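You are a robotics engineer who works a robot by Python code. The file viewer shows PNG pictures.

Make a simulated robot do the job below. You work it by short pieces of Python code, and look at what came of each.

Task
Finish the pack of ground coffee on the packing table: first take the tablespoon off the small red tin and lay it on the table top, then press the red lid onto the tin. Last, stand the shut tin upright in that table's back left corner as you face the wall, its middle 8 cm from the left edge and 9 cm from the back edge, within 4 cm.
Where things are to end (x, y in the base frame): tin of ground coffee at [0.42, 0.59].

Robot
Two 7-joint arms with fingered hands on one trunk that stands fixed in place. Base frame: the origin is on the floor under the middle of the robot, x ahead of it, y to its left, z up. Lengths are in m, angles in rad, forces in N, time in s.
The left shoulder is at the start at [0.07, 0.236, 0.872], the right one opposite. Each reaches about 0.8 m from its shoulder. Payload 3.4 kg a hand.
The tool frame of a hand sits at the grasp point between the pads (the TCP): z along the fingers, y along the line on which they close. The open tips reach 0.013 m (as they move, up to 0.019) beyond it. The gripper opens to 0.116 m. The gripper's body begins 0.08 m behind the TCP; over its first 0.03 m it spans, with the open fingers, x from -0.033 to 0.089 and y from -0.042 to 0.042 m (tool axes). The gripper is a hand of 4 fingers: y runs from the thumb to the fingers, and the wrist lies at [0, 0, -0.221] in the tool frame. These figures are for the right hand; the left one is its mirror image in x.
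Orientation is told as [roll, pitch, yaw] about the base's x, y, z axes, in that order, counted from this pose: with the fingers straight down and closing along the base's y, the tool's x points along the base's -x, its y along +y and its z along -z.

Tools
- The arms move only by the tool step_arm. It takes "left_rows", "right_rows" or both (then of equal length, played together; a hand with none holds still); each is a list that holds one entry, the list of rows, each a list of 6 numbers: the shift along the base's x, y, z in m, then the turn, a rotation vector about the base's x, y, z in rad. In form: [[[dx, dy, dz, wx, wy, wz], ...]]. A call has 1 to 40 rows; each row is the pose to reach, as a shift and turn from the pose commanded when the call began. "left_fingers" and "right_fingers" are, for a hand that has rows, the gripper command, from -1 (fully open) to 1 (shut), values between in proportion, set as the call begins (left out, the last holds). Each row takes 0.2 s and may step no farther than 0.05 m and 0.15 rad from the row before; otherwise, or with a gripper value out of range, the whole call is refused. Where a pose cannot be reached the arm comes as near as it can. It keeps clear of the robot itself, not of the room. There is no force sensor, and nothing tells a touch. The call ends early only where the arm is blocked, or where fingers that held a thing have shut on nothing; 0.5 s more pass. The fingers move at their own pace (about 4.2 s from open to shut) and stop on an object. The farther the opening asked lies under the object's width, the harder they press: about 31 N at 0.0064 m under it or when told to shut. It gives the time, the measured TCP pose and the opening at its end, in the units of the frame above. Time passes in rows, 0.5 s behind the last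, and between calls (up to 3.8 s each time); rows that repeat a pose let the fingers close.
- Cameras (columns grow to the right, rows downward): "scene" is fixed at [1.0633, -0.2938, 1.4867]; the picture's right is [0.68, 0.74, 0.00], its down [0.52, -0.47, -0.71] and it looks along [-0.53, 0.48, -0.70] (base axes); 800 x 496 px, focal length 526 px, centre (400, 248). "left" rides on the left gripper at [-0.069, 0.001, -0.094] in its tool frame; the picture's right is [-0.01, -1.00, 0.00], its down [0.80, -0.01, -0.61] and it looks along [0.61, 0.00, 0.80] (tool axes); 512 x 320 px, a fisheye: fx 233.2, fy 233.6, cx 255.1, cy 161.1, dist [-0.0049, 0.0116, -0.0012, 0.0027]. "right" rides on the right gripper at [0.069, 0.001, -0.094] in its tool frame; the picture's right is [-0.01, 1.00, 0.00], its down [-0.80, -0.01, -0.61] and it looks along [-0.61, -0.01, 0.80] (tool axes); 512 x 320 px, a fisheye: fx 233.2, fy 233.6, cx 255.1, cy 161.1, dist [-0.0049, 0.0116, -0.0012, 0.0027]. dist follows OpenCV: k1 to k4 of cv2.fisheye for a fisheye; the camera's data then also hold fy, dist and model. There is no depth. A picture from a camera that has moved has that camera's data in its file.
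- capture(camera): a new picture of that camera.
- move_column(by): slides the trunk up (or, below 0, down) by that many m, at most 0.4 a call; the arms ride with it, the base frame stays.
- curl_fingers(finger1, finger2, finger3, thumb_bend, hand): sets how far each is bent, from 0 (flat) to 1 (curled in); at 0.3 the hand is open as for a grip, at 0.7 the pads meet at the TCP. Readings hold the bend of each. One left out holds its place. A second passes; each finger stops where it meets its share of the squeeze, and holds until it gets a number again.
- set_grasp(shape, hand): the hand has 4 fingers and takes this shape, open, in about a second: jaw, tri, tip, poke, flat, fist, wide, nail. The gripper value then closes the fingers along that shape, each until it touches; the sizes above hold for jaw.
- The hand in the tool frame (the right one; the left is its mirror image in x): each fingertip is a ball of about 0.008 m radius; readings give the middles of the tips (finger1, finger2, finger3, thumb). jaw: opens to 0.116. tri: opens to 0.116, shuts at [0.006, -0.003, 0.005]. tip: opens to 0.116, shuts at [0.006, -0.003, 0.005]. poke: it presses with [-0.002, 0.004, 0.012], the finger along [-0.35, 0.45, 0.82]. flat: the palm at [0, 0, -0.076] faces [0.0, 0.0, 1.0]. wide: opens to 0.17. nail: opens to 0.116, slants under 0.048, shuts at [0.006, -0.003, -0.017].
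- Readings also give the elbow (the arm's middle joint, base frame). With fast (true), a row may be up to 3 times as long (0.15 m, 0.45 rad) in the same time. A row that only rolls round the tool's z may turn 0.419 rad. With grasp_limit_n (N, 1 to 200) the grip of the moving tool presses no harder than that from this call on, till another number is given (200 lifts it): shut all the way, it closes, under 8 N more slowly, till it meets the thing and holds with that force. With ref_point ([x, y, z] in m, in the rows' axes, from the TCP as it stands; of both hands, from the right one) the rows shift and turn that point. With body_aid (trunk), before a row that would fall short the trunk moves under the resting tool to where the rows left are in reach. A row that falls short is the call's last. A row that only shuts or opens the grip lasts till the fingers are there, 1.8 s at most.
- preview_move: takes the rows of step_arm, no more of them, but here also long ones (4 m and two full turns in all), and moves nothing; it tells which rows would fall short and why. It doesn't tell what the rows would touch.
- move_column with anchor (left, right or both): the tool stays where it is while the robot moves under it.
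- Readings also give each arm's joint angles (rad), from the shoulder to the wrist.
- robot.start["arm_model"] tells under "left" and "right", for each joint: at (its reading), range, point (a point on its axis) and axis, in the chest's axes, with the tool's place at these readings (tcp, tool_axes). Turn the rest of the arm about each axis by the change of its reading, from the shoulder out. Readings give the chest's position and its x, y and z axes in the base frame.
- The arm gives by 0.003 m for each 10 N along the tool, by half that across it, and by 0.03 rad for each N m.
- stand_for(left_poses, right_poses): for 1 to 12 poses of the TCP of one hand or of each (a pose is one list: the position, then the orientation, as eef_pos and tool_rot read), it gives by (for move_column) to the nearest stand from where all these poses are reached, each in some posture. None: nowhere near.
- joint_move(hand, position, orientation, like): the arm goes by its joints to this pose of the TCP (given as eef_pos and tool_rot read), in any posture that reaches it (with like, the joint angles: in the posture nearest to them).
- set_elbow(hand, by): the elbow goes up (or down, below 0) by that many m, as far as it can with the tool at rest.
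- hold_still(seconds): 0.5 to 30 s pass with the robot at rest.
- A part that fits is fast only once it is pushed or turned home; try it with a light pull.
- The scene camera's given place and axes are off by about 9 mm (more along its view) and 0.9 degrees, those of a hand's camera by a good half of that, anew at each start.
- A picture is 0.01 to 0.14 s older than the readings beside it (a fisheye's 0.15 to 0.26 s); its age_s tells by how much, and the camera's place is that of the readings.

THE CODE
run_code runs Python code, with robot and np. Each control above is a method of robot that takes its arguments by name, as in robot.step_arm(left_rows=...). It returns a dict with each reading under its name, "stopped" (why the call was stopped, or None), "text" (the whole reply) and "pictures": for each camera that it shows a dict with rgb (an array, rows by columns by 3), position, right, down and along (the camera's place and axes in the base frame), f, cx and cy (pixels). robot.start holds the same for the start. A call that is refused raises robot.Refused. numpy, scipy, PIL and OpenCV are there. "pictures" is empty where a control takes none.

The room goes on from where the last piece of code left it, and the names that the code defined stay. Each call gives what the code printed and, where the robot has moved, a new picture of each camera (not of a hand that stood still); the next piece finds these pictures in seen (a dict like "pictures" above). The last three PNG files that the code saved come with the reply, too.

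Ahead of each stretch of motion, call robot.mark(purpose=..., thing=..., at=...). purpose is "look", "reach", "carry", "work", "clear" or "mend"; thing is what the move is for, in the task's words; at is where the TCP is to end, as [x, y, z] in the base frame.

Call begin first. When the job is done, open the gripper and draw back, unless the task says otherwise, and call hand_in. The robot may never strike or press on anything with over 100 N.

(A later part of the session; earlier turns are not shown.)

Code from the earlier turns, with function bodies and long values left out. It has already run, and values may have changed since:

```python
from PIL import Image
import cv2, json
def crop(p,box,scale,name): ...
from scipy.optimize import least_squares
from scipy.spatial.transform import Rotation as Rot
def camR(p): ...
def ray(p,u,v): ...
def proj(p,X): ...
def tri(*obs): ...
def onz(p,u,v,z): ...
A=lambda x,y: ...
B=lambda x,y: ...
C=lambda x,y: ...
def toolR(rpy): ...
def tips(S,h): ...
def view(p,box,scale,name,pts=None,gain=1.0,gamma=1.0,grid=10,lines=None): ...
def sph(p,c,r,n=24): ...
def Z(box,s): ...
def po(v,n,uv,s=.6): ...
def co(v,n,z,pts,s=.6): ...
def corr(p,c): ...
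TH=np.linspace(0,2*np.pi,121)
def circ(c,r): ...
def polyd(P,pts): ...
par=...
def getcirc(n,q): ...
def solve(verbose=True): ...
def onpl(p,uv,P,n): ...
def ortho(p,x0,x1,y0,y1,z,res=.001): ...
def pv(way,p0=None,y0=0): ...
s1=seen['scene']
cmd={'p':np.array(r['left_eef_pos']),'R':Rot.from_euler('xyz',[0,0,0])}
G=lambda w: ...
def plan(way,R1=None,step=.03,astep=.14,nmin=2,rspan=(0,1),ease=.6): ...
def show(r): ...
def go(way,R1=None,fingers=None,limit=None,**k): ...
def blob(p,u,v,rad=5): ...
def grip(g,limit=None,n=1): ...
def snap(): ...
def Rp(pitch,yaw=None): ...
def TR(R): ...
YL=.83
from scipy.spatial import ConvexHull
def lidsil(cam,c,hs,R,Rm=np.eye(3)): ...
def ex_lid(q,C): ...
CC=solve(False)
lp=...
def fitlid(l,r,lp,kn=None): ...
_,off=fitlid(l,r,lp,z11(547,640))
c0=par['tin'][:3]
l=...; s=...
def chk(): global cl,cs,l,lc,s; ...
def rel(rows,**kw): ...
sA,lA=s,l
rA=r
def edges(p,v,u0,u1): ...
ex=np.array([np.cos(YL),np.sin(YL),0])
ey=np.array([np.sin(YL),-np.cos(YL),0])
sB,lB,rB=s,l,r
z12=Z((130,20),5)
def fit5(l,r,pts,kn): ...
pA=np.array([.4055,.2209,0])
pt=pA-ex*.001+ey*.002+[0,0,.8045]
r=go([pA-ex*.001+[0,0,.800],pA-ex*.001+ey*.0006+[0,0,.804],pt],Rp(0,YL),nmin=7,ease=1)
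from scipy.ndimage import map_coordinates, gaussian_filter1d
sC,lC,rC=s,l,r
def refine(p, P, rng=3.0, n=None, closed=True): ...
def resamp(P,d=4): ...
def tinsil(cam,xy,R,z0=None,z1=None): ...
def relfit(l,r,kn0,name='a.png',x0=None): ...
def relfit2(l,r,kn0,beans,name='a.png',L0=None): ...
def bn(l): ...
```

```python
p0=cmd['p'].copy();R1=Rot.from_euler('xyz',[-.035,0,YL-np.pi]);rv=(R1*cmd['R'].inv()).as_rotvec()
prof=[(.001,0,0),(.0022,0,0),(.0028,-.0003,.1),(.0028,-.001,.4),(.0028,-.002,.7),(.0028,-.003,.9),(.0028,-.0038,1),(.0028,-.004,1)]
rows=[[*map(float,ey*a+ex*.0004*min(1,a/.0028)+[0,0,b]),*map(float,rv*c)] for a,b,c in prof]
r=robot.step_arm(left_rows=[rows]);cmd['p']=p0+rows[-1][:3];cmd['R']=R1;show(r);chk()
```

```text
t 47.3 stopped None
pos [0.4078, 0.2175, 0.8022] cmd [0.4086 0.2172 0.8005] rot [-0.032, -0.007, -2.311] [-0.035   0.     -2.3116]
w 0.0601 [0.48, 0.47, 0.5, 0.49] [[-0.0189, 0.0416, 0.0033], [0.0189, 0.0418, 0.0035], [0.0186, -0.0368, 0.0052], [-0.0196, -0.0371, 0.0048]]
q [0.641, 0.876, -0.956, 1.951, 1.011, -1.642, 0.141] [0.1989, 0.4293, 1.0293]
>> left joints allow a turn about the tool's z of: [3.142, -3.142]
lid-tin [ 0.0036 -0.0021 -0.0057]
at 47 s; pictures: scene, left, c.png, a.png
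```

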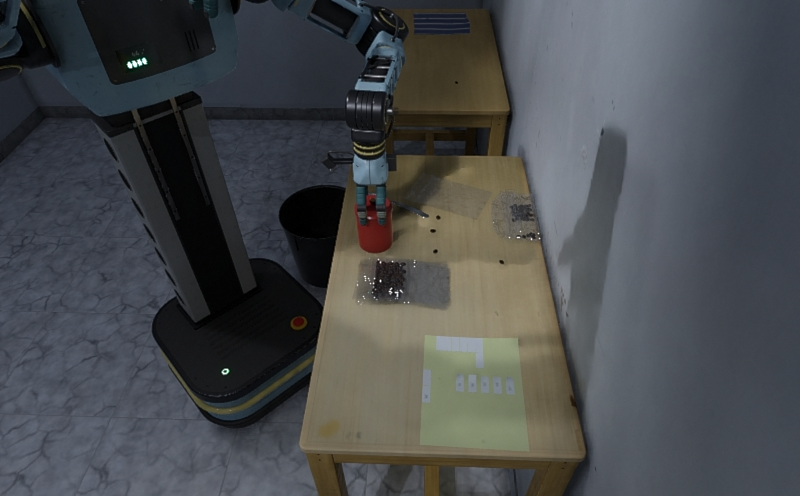

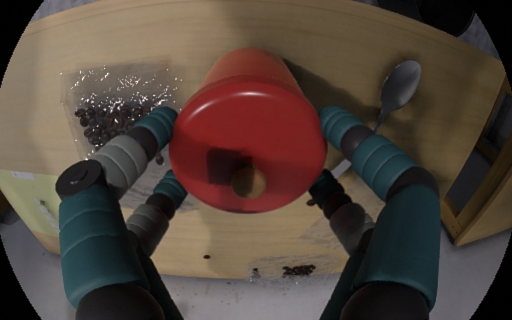

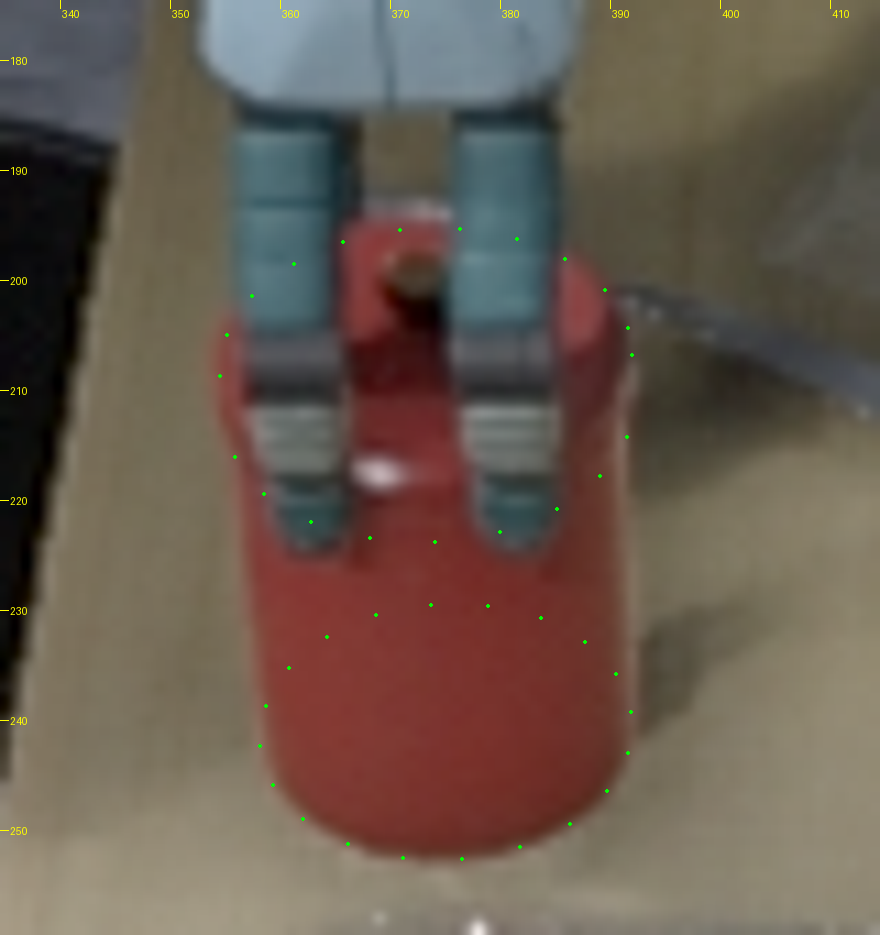

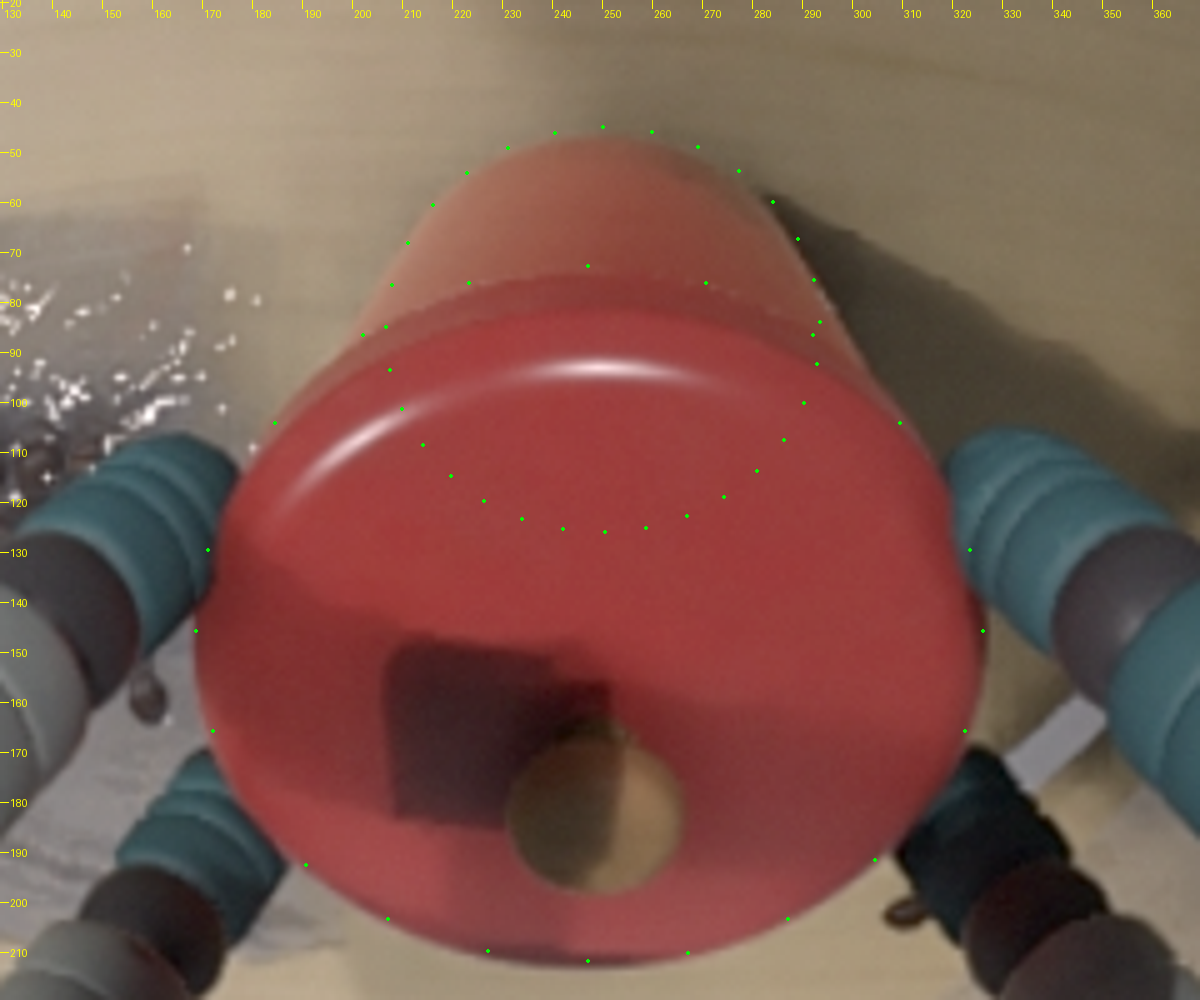

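```python
sD,lD,rD=s,l,r
robot.mark(purpose='work',thing='red lid',at=[.406,.219,.795])
r=go([cmd['p']-ey*.0012+[0,0,-.003],cmd['p']-ey*.0018-ex*.0004+[0,0,-.011]],nmin=7,ease=.9);chk()
x=relfit2(l,r,z12(594,815),bn(l),'b.png')
```

```text
t 48.8 stopped None
pos [0.4066, 0.2195, 0.7962] cmd [0.407  0.2181 0.7895] rot [-0.028, -0.004, -2.312] [-0.035   0.     -2.3116]
w 0.0596 [0.48, 0.47, 0.5, 0.49] [[-0.0189, 0.0416, 0.0033], [0.0189, 0.0418, 0.0035], [0.0186, -0.0368, 0.0052], [-0.0196, -0.0371, 0.0048]]
q [0.628, 0.876, -0.962, 1.939, 1.0, -1.623, 0.133] [0.1975, 0.4318, 1.0281]
>> left joints allow a turn about the tool's z of: [3.142, -3.316]
lid-tin [ 0.0025 -0.0001 -0.0117]
cam [-0.001  -0.0021 -0.0004 -0.0105  0.0103  0.0151  0.0372  0.0004  0.0013] 
 lid rel tin [-0.0013  0.0016 -0.0106] tilt [ 0.024  -0.0001]
at 49 s; pictures: scene, left, c.png, a.png, b.png
```

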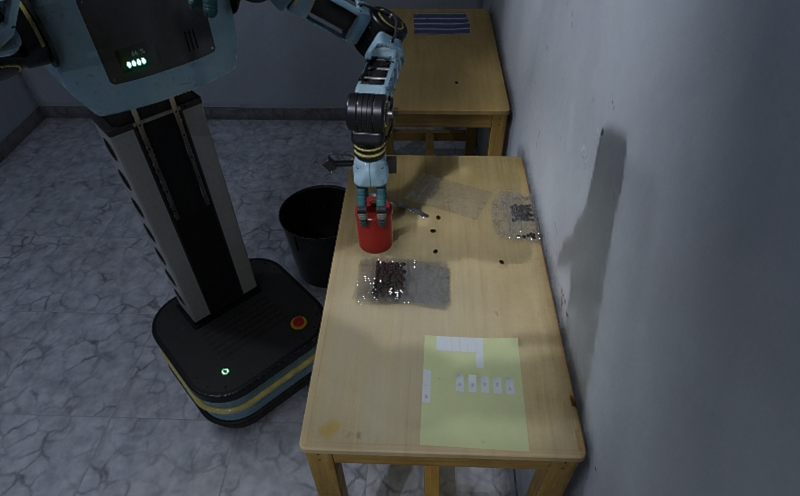

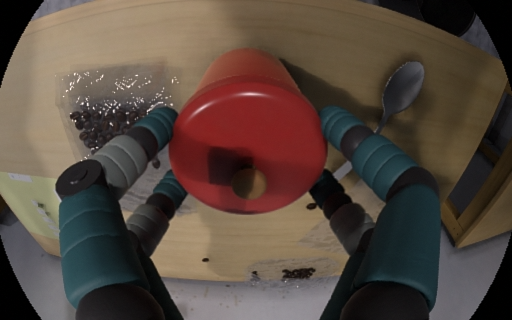

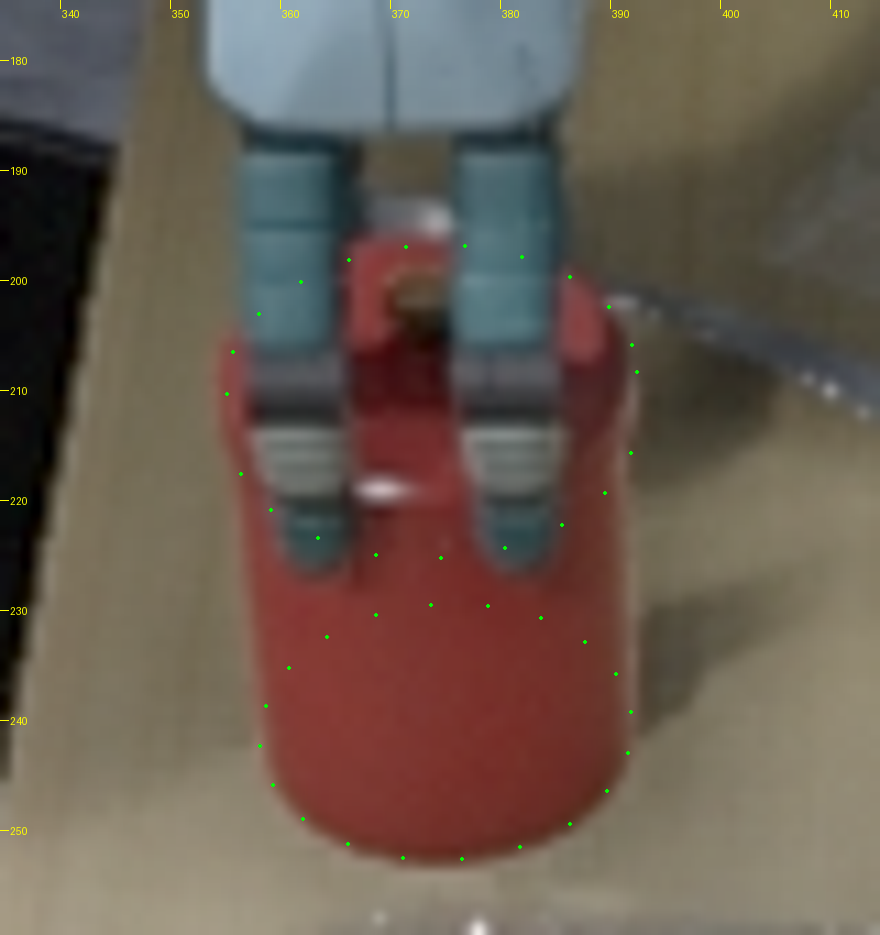

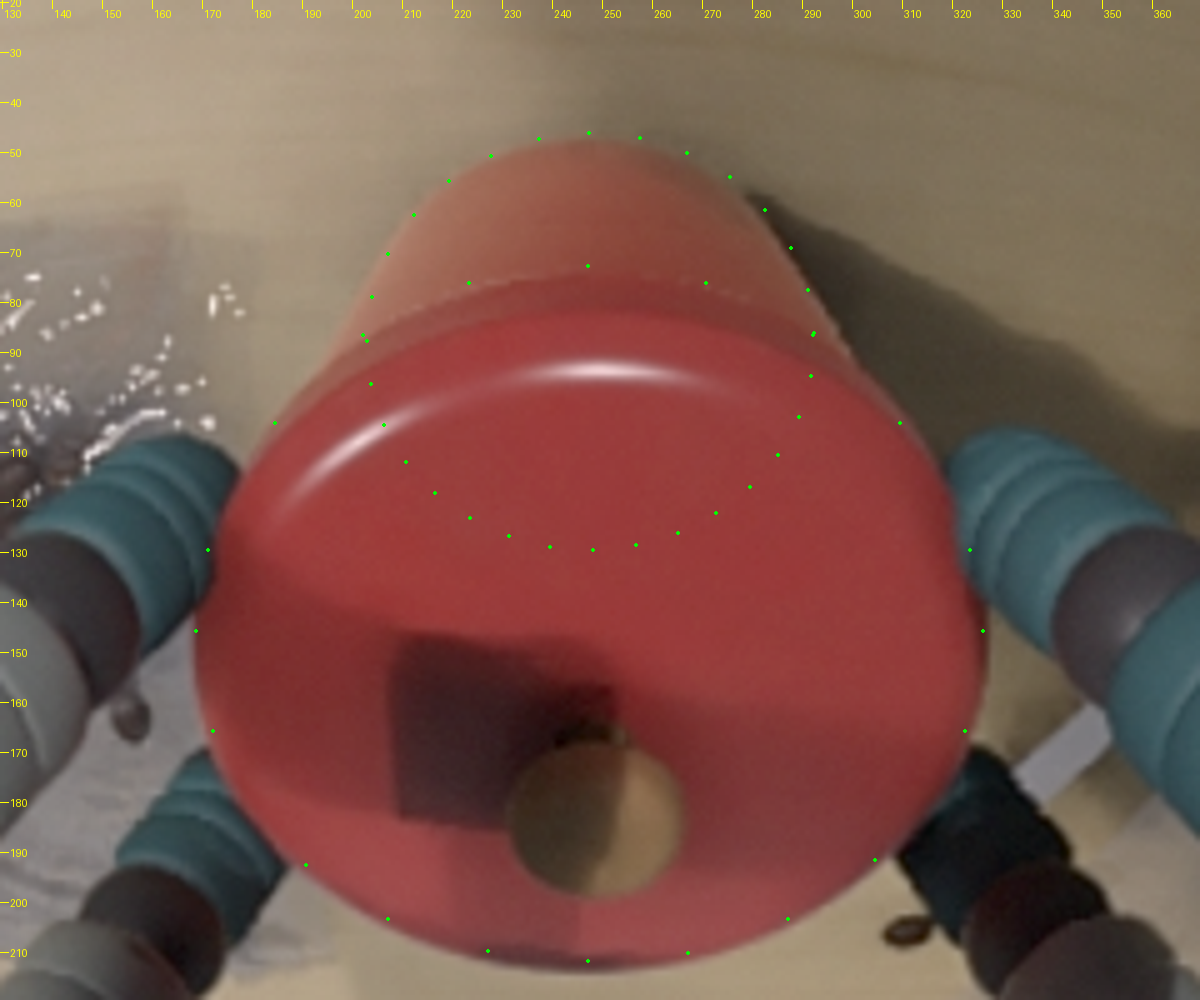

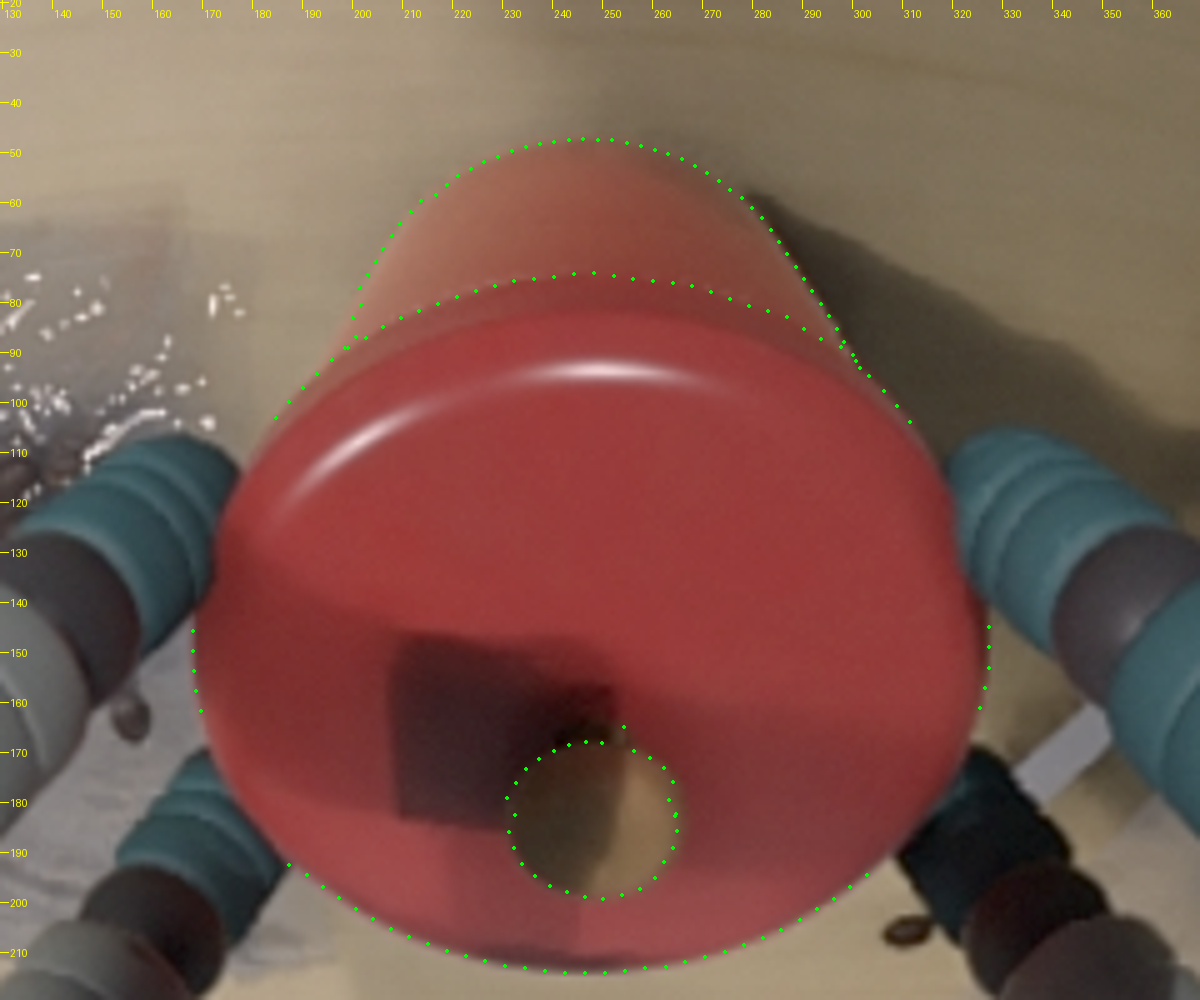

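```python
sE,lE,rE=s,l,r
r=go([cmd['p']+[0,0,-.009]],nmin=5,ease=.9);chk()
x=relfit2(l,r,z12(596,822),bn(l),None)
```

```text
t 49.9 stopped None
pos [0.4052, 0.218, 0.7953] cmd [0.407  0.2181 0.7805] rot [-0.031, 0.001, -2.31] [-0.035   0.     -2.3116]
w 0.0599 [0.48, 0.48, 0.5, 0.49] [[-0.0187, 0.0399, 0.0038], [0.0189, 0.0418, 0.0035], [0.0192, -0.0386, 0.0051], [-0.0196, -0.0371, 0.0048]]
q [0.63, 0.869, -0.963, 1.93, 0.993, -1.625, 0.133] [0.1951, 0.4296, 1.027]
>> left joints allow a turn about the tool's z of: [3.142, -3.491]
lid-tin [ 0.0011 -0.0015 -0.0126]
cam [-0.0003 -0.0008 -0.0003 -0.0064  0.0086  0.0132  0.0371  0.0006  0.0006] 
 lid rel tin [-0.0009  0.0016 -0.011 ] tilt [ 0.013 -0.006]
at 50 s; pictures: scene, c.png, a.png
```

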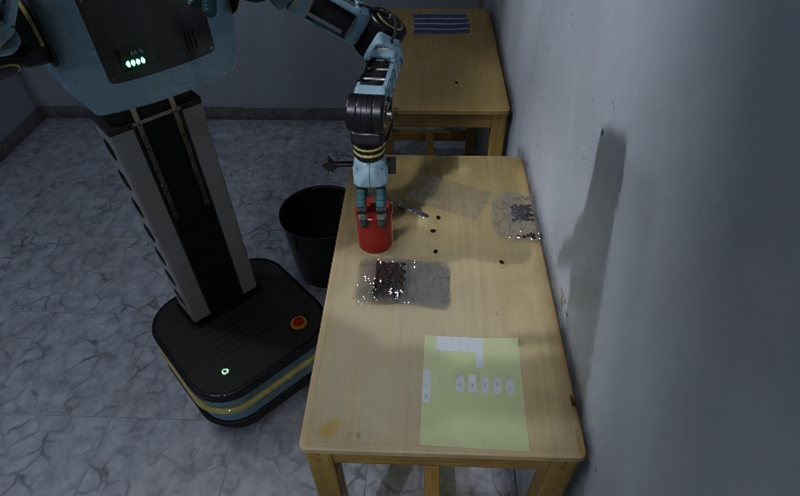

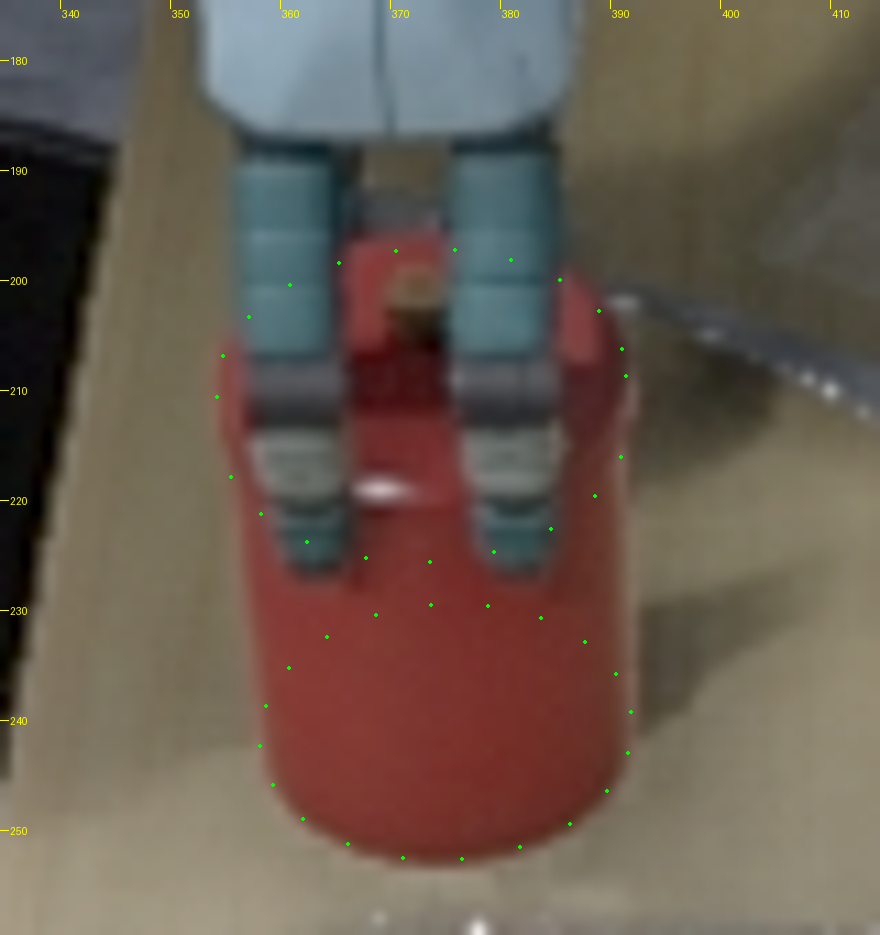

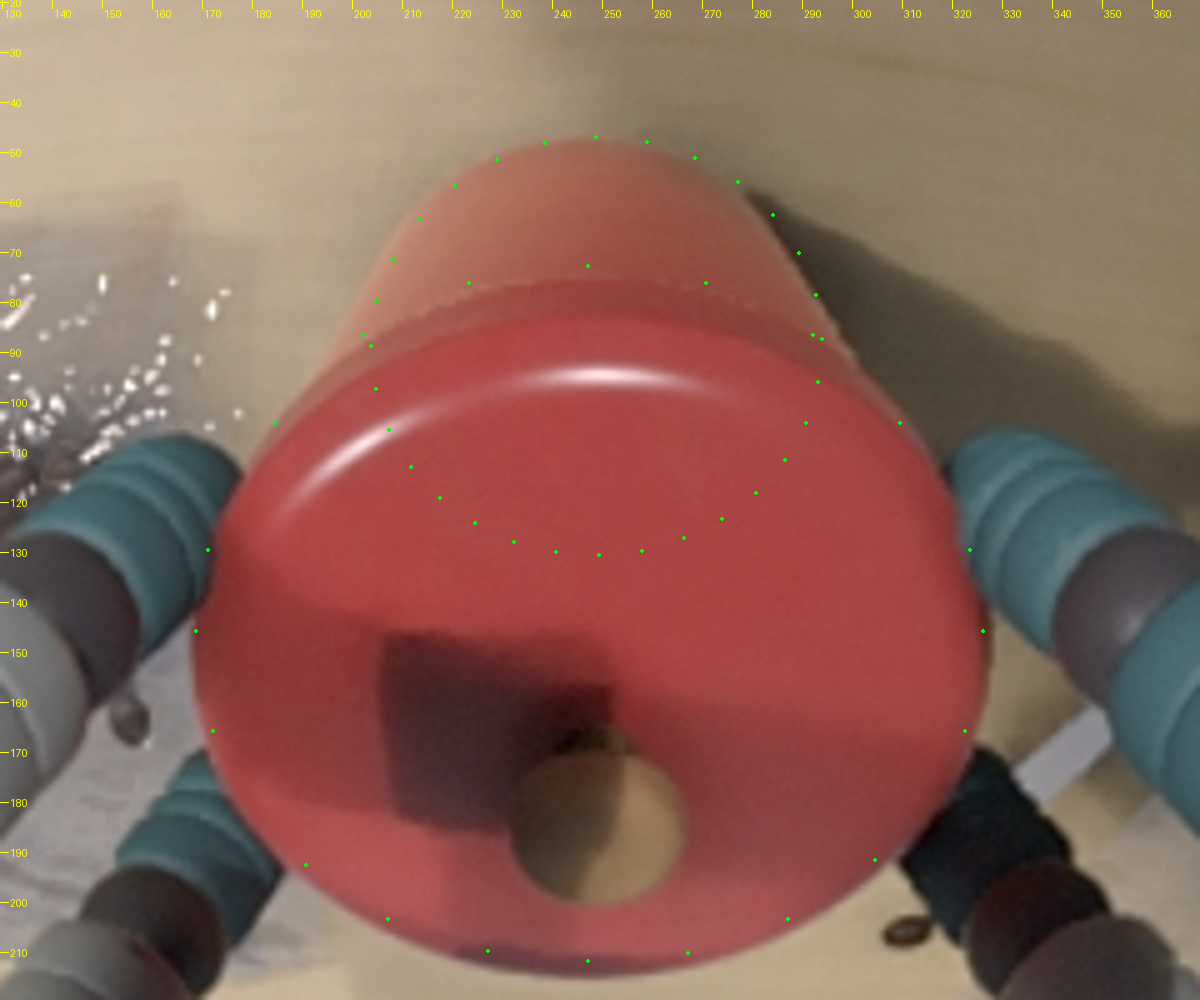

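```python
sF,lF,rF=s,l,r
robot.mark(purpose='work',thing='red lid',at=[.407,.218,.802])
r=go([[cmd['p'][0],cmd['p'][1],.802]],nmin=8,ease=1);chk()
ims=[view(p,(345,185,402,260),11,None,gamma=.6) for p in (sF,s)]
Image.fromarray(np.hstack([np.array(i) for i in ims])).save('c.png')
```

```text
t 52.0 stopped None
pos [0.4077, 0.2178, 0.8035] cmd [0.407  0.2181 0.802 ] rot [-0.037, -0.004, -2.31] [-0.035   0.     -2.3116]
w 0.0599 [0.48, 0.47, 0.5, 0.49] [[-0.0189, 0.0405, 0.0036], [0.0189, 0.0418, 0.0035], [0.0191, -0.0371, 0.005], [-0.0196, -0.0371, 0.0048]]
q [0.639, 0.874, -0.953, 1.953, 1.011, -1.651, 0.143] [0.1984, 0.4292, 1.0274]
>> left joints allow a turn about the tool's z of: [3.142, -3.142]
lid-tin [ 0.0035 -0.0017 -0.0044]
at 52 s; pictures: scene, left, a.png, c.png
```

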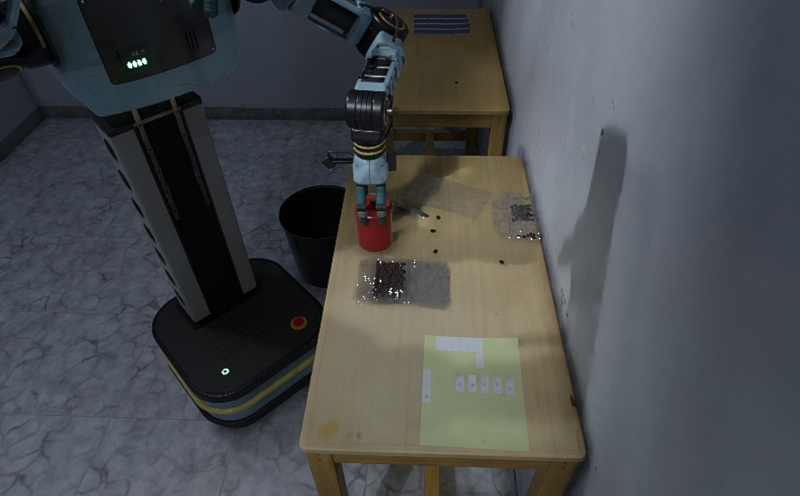

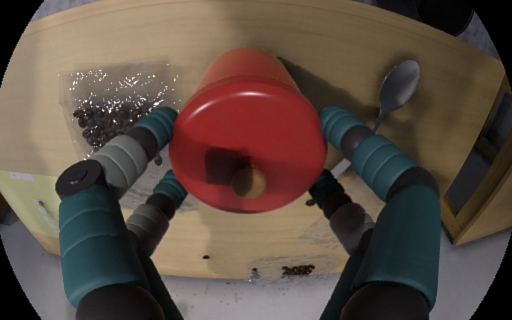

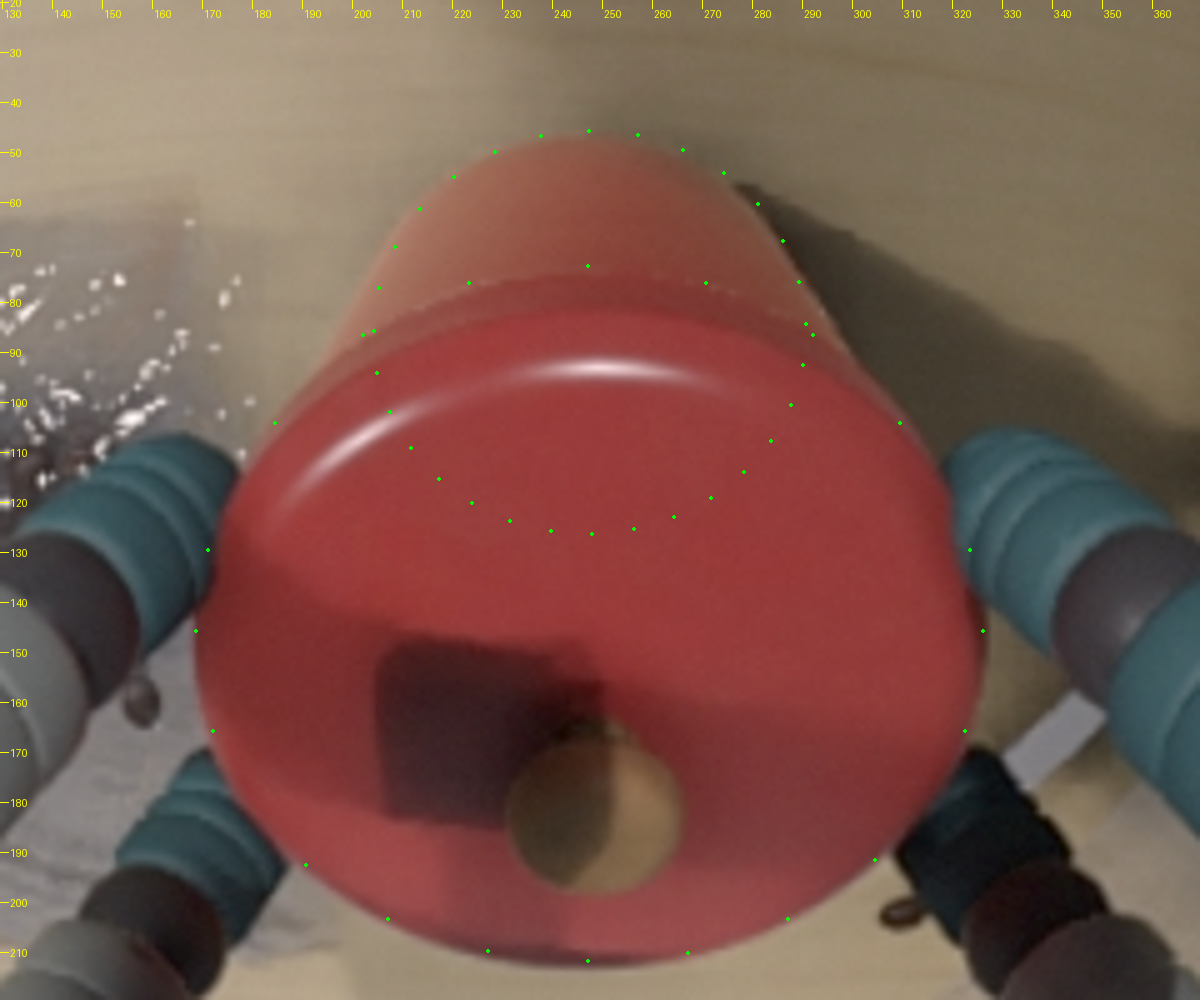

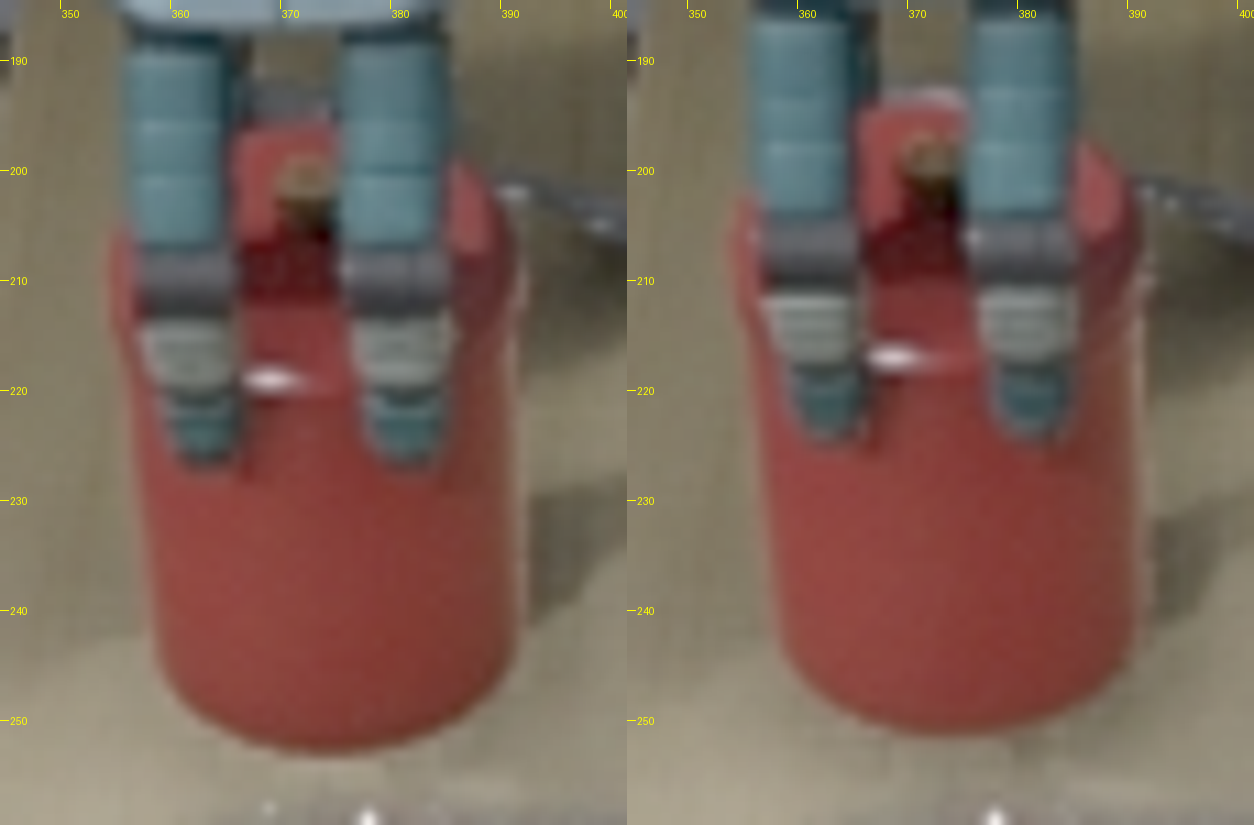

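```python
sG,lG,rG=s,l,r
cs=corr(s1,par['scene']);h=par['h'][0]
def eline(p,cam,a,b,n=14):
    P=np.linspace(a,b,n);E,_=refine(p,P,3);X=np.array([onz(cam,*e,h-.001)[:2] for e in E]);m=X.mean(0);d=np.linalg.svd(X-m)[2][0];nn=np.array([-d[1],d[0]])
    return m,nn,np.abs((X-m)@nn).max()
EL=eline(s1,cs,(420,155.3),(512,156));EB=eline(s1,cs,(523,163),(528,187),8);EB2=eline(s1,cs,(541,246),(566,360))
for n,(m,nn,e) in (('left',EL),('back',EB),('back2',EB2)): print(n,m,nn,round(e,4),abs((np.array([.42,.59])-m)@nn))
print(onz(CC['l0'],67.5,31.5,h),onz(CC['l9'],290,302,h),onz(cs,521.5,156,h))
goal=np.array([.42,.588,0])-ey*.003
way=[[.408,.232,.822],[.411,.33,.828],[.416,.52,.824],[goal[0],goal[1]-.004,.811],[goal[0],goal[1],.799]]
rows,_,_=plan(way,step=.03,ease=1);print(len(rows),robot.preview_move(left_rows=[rows])['text'])
print(np.array(rows)[:,:3]+cmd['p'])
view(sG,(400,140,560,260),7,'a.png',gamma=.7,pts=proj(cs,circ([.42,.588,h],.037))[::4])
```

```text
left [0.3233 0.6028] [-0.7116  0.7026] 0.0013 0.077790785138951
back [0.4818 0.6453] [0.7006 0.7136] 0.0003 0.08272554974269855
back2 [0.7693 0.3588] [0.7069 0.7073] 0.0003 0.08334127684086452
[0.4203 0.7    0.6999] [0.4237 0.7093 0.6999] [0.4257 0.7031 0.6999]
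27 every row is in reach
left fingertips at the last pose, as now bent (base frame): [[0.434, 0.549, 0.795], [0.46, 0.577, 0.795], [0.402, 0.629, 0.796], [0.377, 0.601, 0.797]]
[[0.407  0.2182 0.8021]
 [0.4071 0.2186 0.803 ]
 [0.4072 0.2198 0.8055]
 [0.4074 0.2222 0.8104]
 [0.4077 0.2263 0.8174]
 [0.408  0.2329 0.8222]
 [0.4085 0.2437 0.8239]
 [0.4091 0.2595 0.8255]
 [0.4097 0.2807 0.8269]
 [0.4104 0.3062 0.8277]
 [0.4111 0.333  0.828 ]
 [0.4119 0.3606 0.8279]
 [0.4126 0.3893 0.8276]
 [0.4134 0.4184 0.8272]
 [0.4141 0.4472 0.8265]
 [0.4148 0.4746 0.8257]
 [0.4155 0.5002 0.8248]
 [0.4161 0.5232 0.8238]
 [0.4168 0.5461 0.8219]
 [0.4173 0.5652 0.8189]
 [0.4177 0.5779 0.8154]
 [0.4178 0.5848 0.812 ]
 [0.4178 0.5878 0.8078]
 [0.4178 0.5892 0.8029]
 [0.4178 0.5898 0.8001]
 [0.4178 0.59   0.7991]
 [0.4178 0.59   0.799 ]]
at 52 s; pictures: scene, a.png
```

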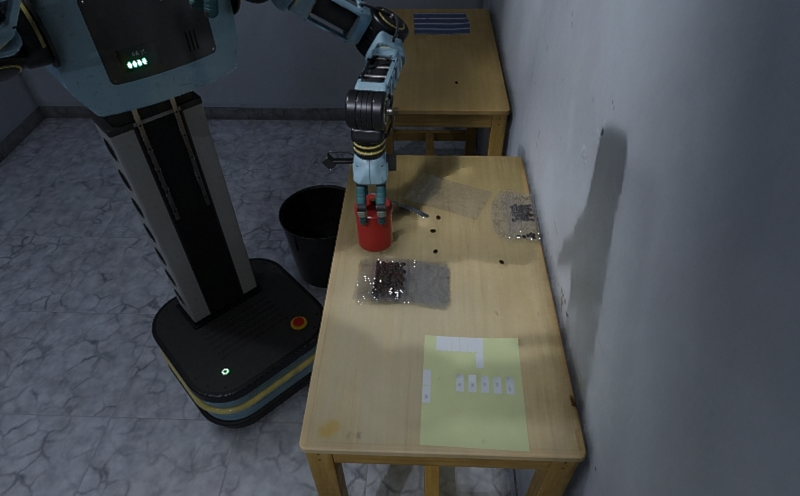

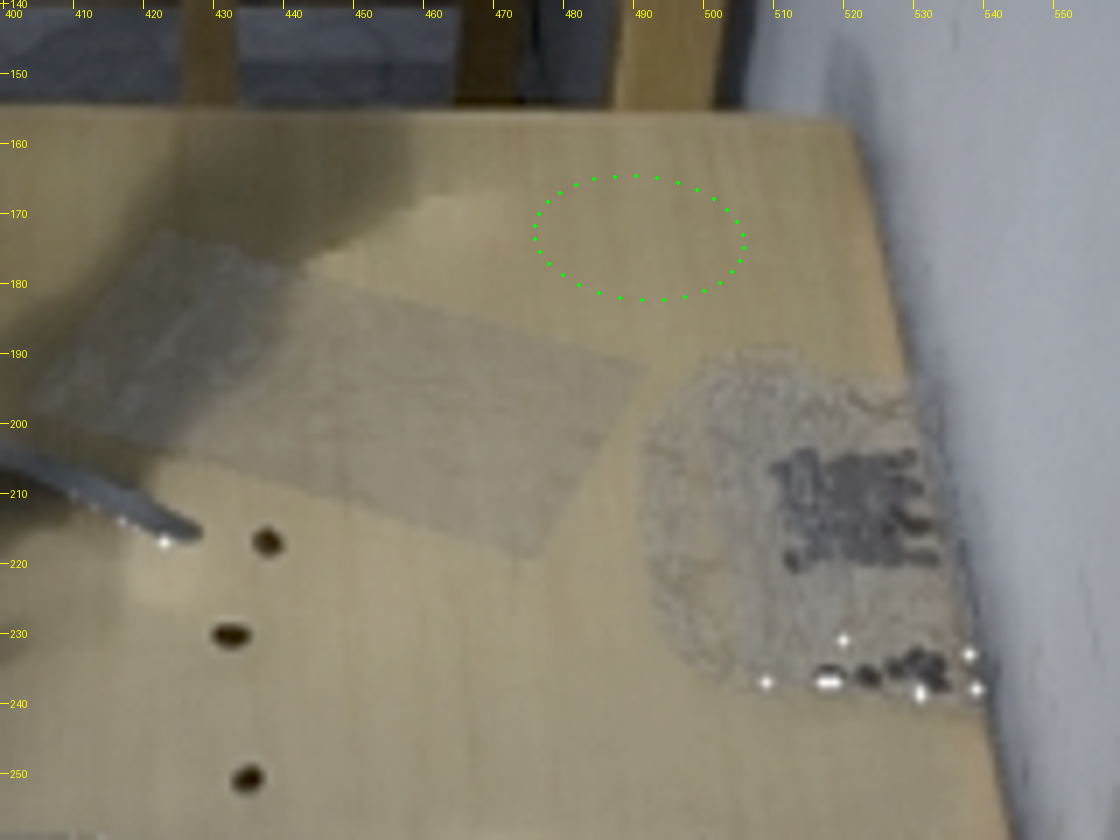

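```python
goal=np.array([.418,.585,0])-ey*.003
way=[[.408,.232,.822],[.411,.33,.828],[.415,.515,.824],[goal[0],goal[1]-.003,.809],[goal[0],goal[1],.796]]
robot.mark(purpose='carry',thing='tin of ground coffee',at=[float(goal[0]),float(goal[1]),.796])
r=go(way,step=.03,ease=1)
s,l=snap();cs=corr(s,par['scene']);cl=corr(l,par['left'])
lc=np.array(r['left_eef_pos'])+toolR(r['left_tool_rot'])@off;print(lc)
view(s,(450,100,550,200),9,'c.png',gamma=.7,pts=proj(cs,circ([*lc[:2],h+.001],.037))[::5]);view(l,(130,20,370,220),4,'a.png',gamma=.7,pts=np.vstack([lp,proj(cl,circ([*lc[:2],h+.001],.037))[::4]]))
```

```text
t 57.7 stopped None
pos [0.4151, 0.5894, 0.798] cmd [0.4158 0.587  0.796 ] rot [-0.034, -0.001, -2.311] [-0.035   0.     -2.3116]
w 0.0599 [0.48, 0.47, 0.5, 0.49] [[-0.0189, 0.0405, 0.0036], [0.0189, 0.0418, 0.0035], [0.0191, -0.0371, 0.005], [-0.0202, -0.0366, 0.0049]]
q [0.534, 1.281, -0.724, 1.169, 1.372, -1.337, -0.939] [0.1368, 0.494, 1.1]
>> left joints allow a turn about the tool's z of: [1.92, -3.84]
[0.4174 0.5881 0.7839]
at 58 s; pictures: scene, left, c.png, a.png
```

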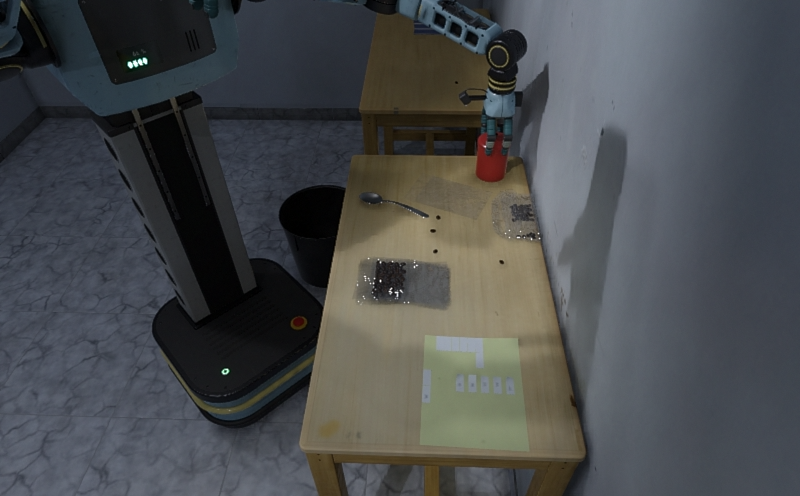

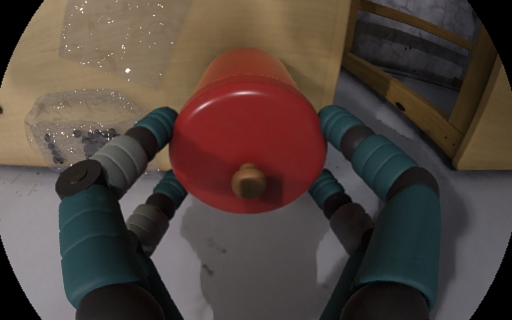

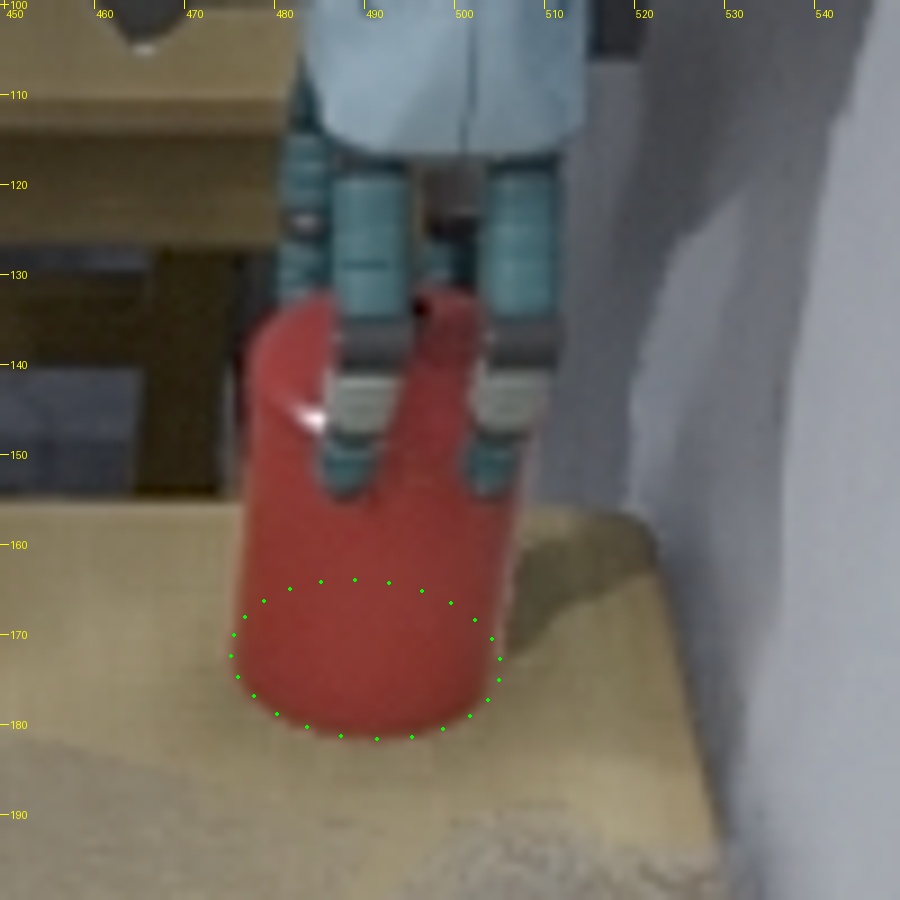

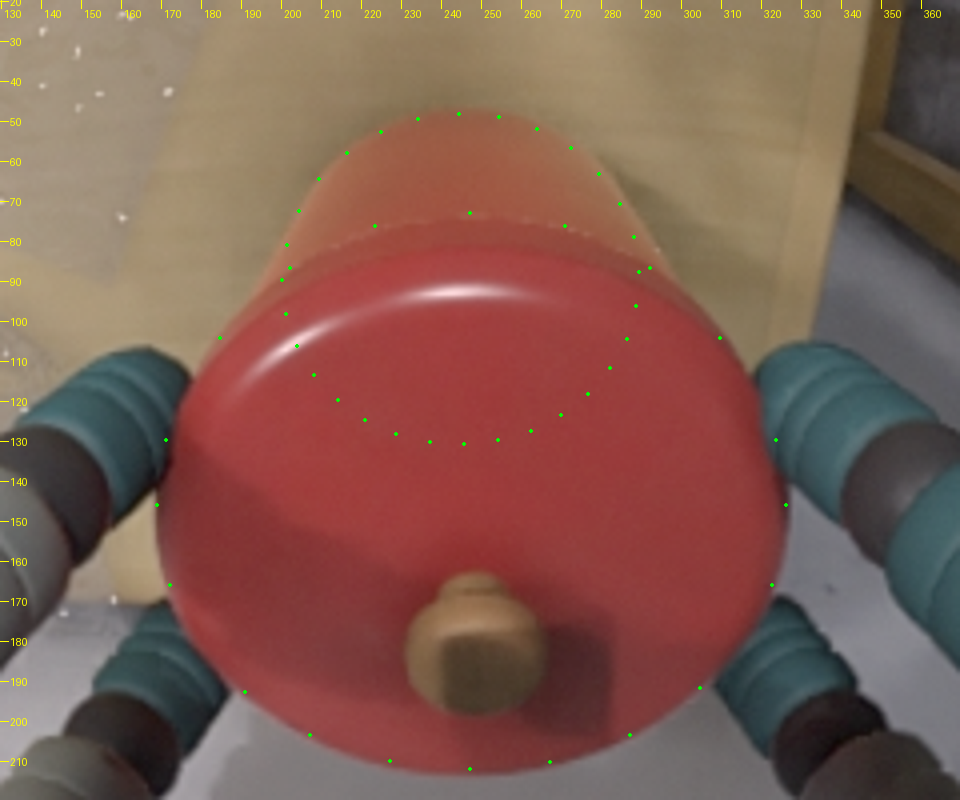

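```python
robot.mark(purpose='clear',thing='tin of ground coffee',at=[.35,.48,.90])
r=go([cmd['p']+[0,0,-.0005]],fingers=-1,nmin=5,ease=0)
if r['left_width']>.078 and not r['stopped']:
    way=[cmd['p']+[-.002,-.002,.045],[.395,.555,.882],[.35,.48,.90]]
    rows,_,_=plan(way,Rp(0,YL),step=.035,ease=1,rspan=(.3,1));t=robot.preview_move(left_rows=[rows])['text'];print(t)
    if t.startswith('every'): r=go(way,Rp(0,YL),step=.035,ease=1,rspan=(.3,1))
s,l=snap();cs=corr(s,par['scene']);cl=corr(l,par['left'])
lz=np.array([.4174,.5881,c0[2]-.010])
view(s,(450,100,550,200),9,'c.png',gamma=.7,pts=np.vstack([proj(cs,circ([*lz[:2],h+.001],.037))[::5],proj(cs,lz+[0,0,.027])]))
view(l,(0,0,512,320),3,'a.png',gamma=.7,grid=20,pts=np.vstack([proj(cl,circ([*lz[:2],h+.001],.037))[::5],proj(cl,lz+[0,0,.027])]))
ims=[view(p,(335,120,560,330),3,None,gamma=.7,grid=0) for p in (s1,s)]
Image.fromarray(np.hstack([np.array(i) for i in ims])).save('b.png')
```

```text
t 59.7 stopped None
pos [0.4151, 0.5889, 0.7976] cmd [0.4158 0.587  0.7955] rot [-0.034, 0.001, -2.311] [-0.035   0.     -2.3116]
w 0.1158 [0.3, 0.3, 0.3, 0.29] [[-0.0204, 0.0675, 0.004], [0.0191, 0.0661, 0.0039], [0.0188, -0.0667, 0.0046], [-0.0192, -0.0659, 0.0049]]
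q [0.534, 1.279, -0.724, 1.171, 1.37, -1.337, -0.937] [0.1368, 0.494, 1.1]
>> left joints allow a turn about the tool's z of: [1.92, -3.84]
every row is in reach
left fingertips at the last pose, as now bent (base frame): [[0.386, 0.421, 0.897], [0.411, 0.45, 0.897], [0.313, 0.539, 0.896], [0.287, 0.511, 0.896]]
t 62.3 stopped None
pos [0.3494, 0.4816, 0.9016] cmd [0.35 0.48 0.9 ] rot [-0.003, -0.003, -2.314] [ 0.      0.     -2.3116]
w 0.1158 [0.3, 0.3, 0.3, 0.29] [[-0.0204, 0.0675, 0.004], [0.0191, 0.0661, 0.0039], [0.0195, -0.0663, 0.0034], [-0.0192, -0.0659, 0.0049]]
q [0.534, 1.833, -0.838, 1.951, 1.679, -1.225, -0.546] [0.0628, 0.5067, 1.2263]
>> left joints allow a turn about the tool's z of: [2.443, -3.491]
at 62 s; pictures: scene, left, c.png, a.png, b.png
```

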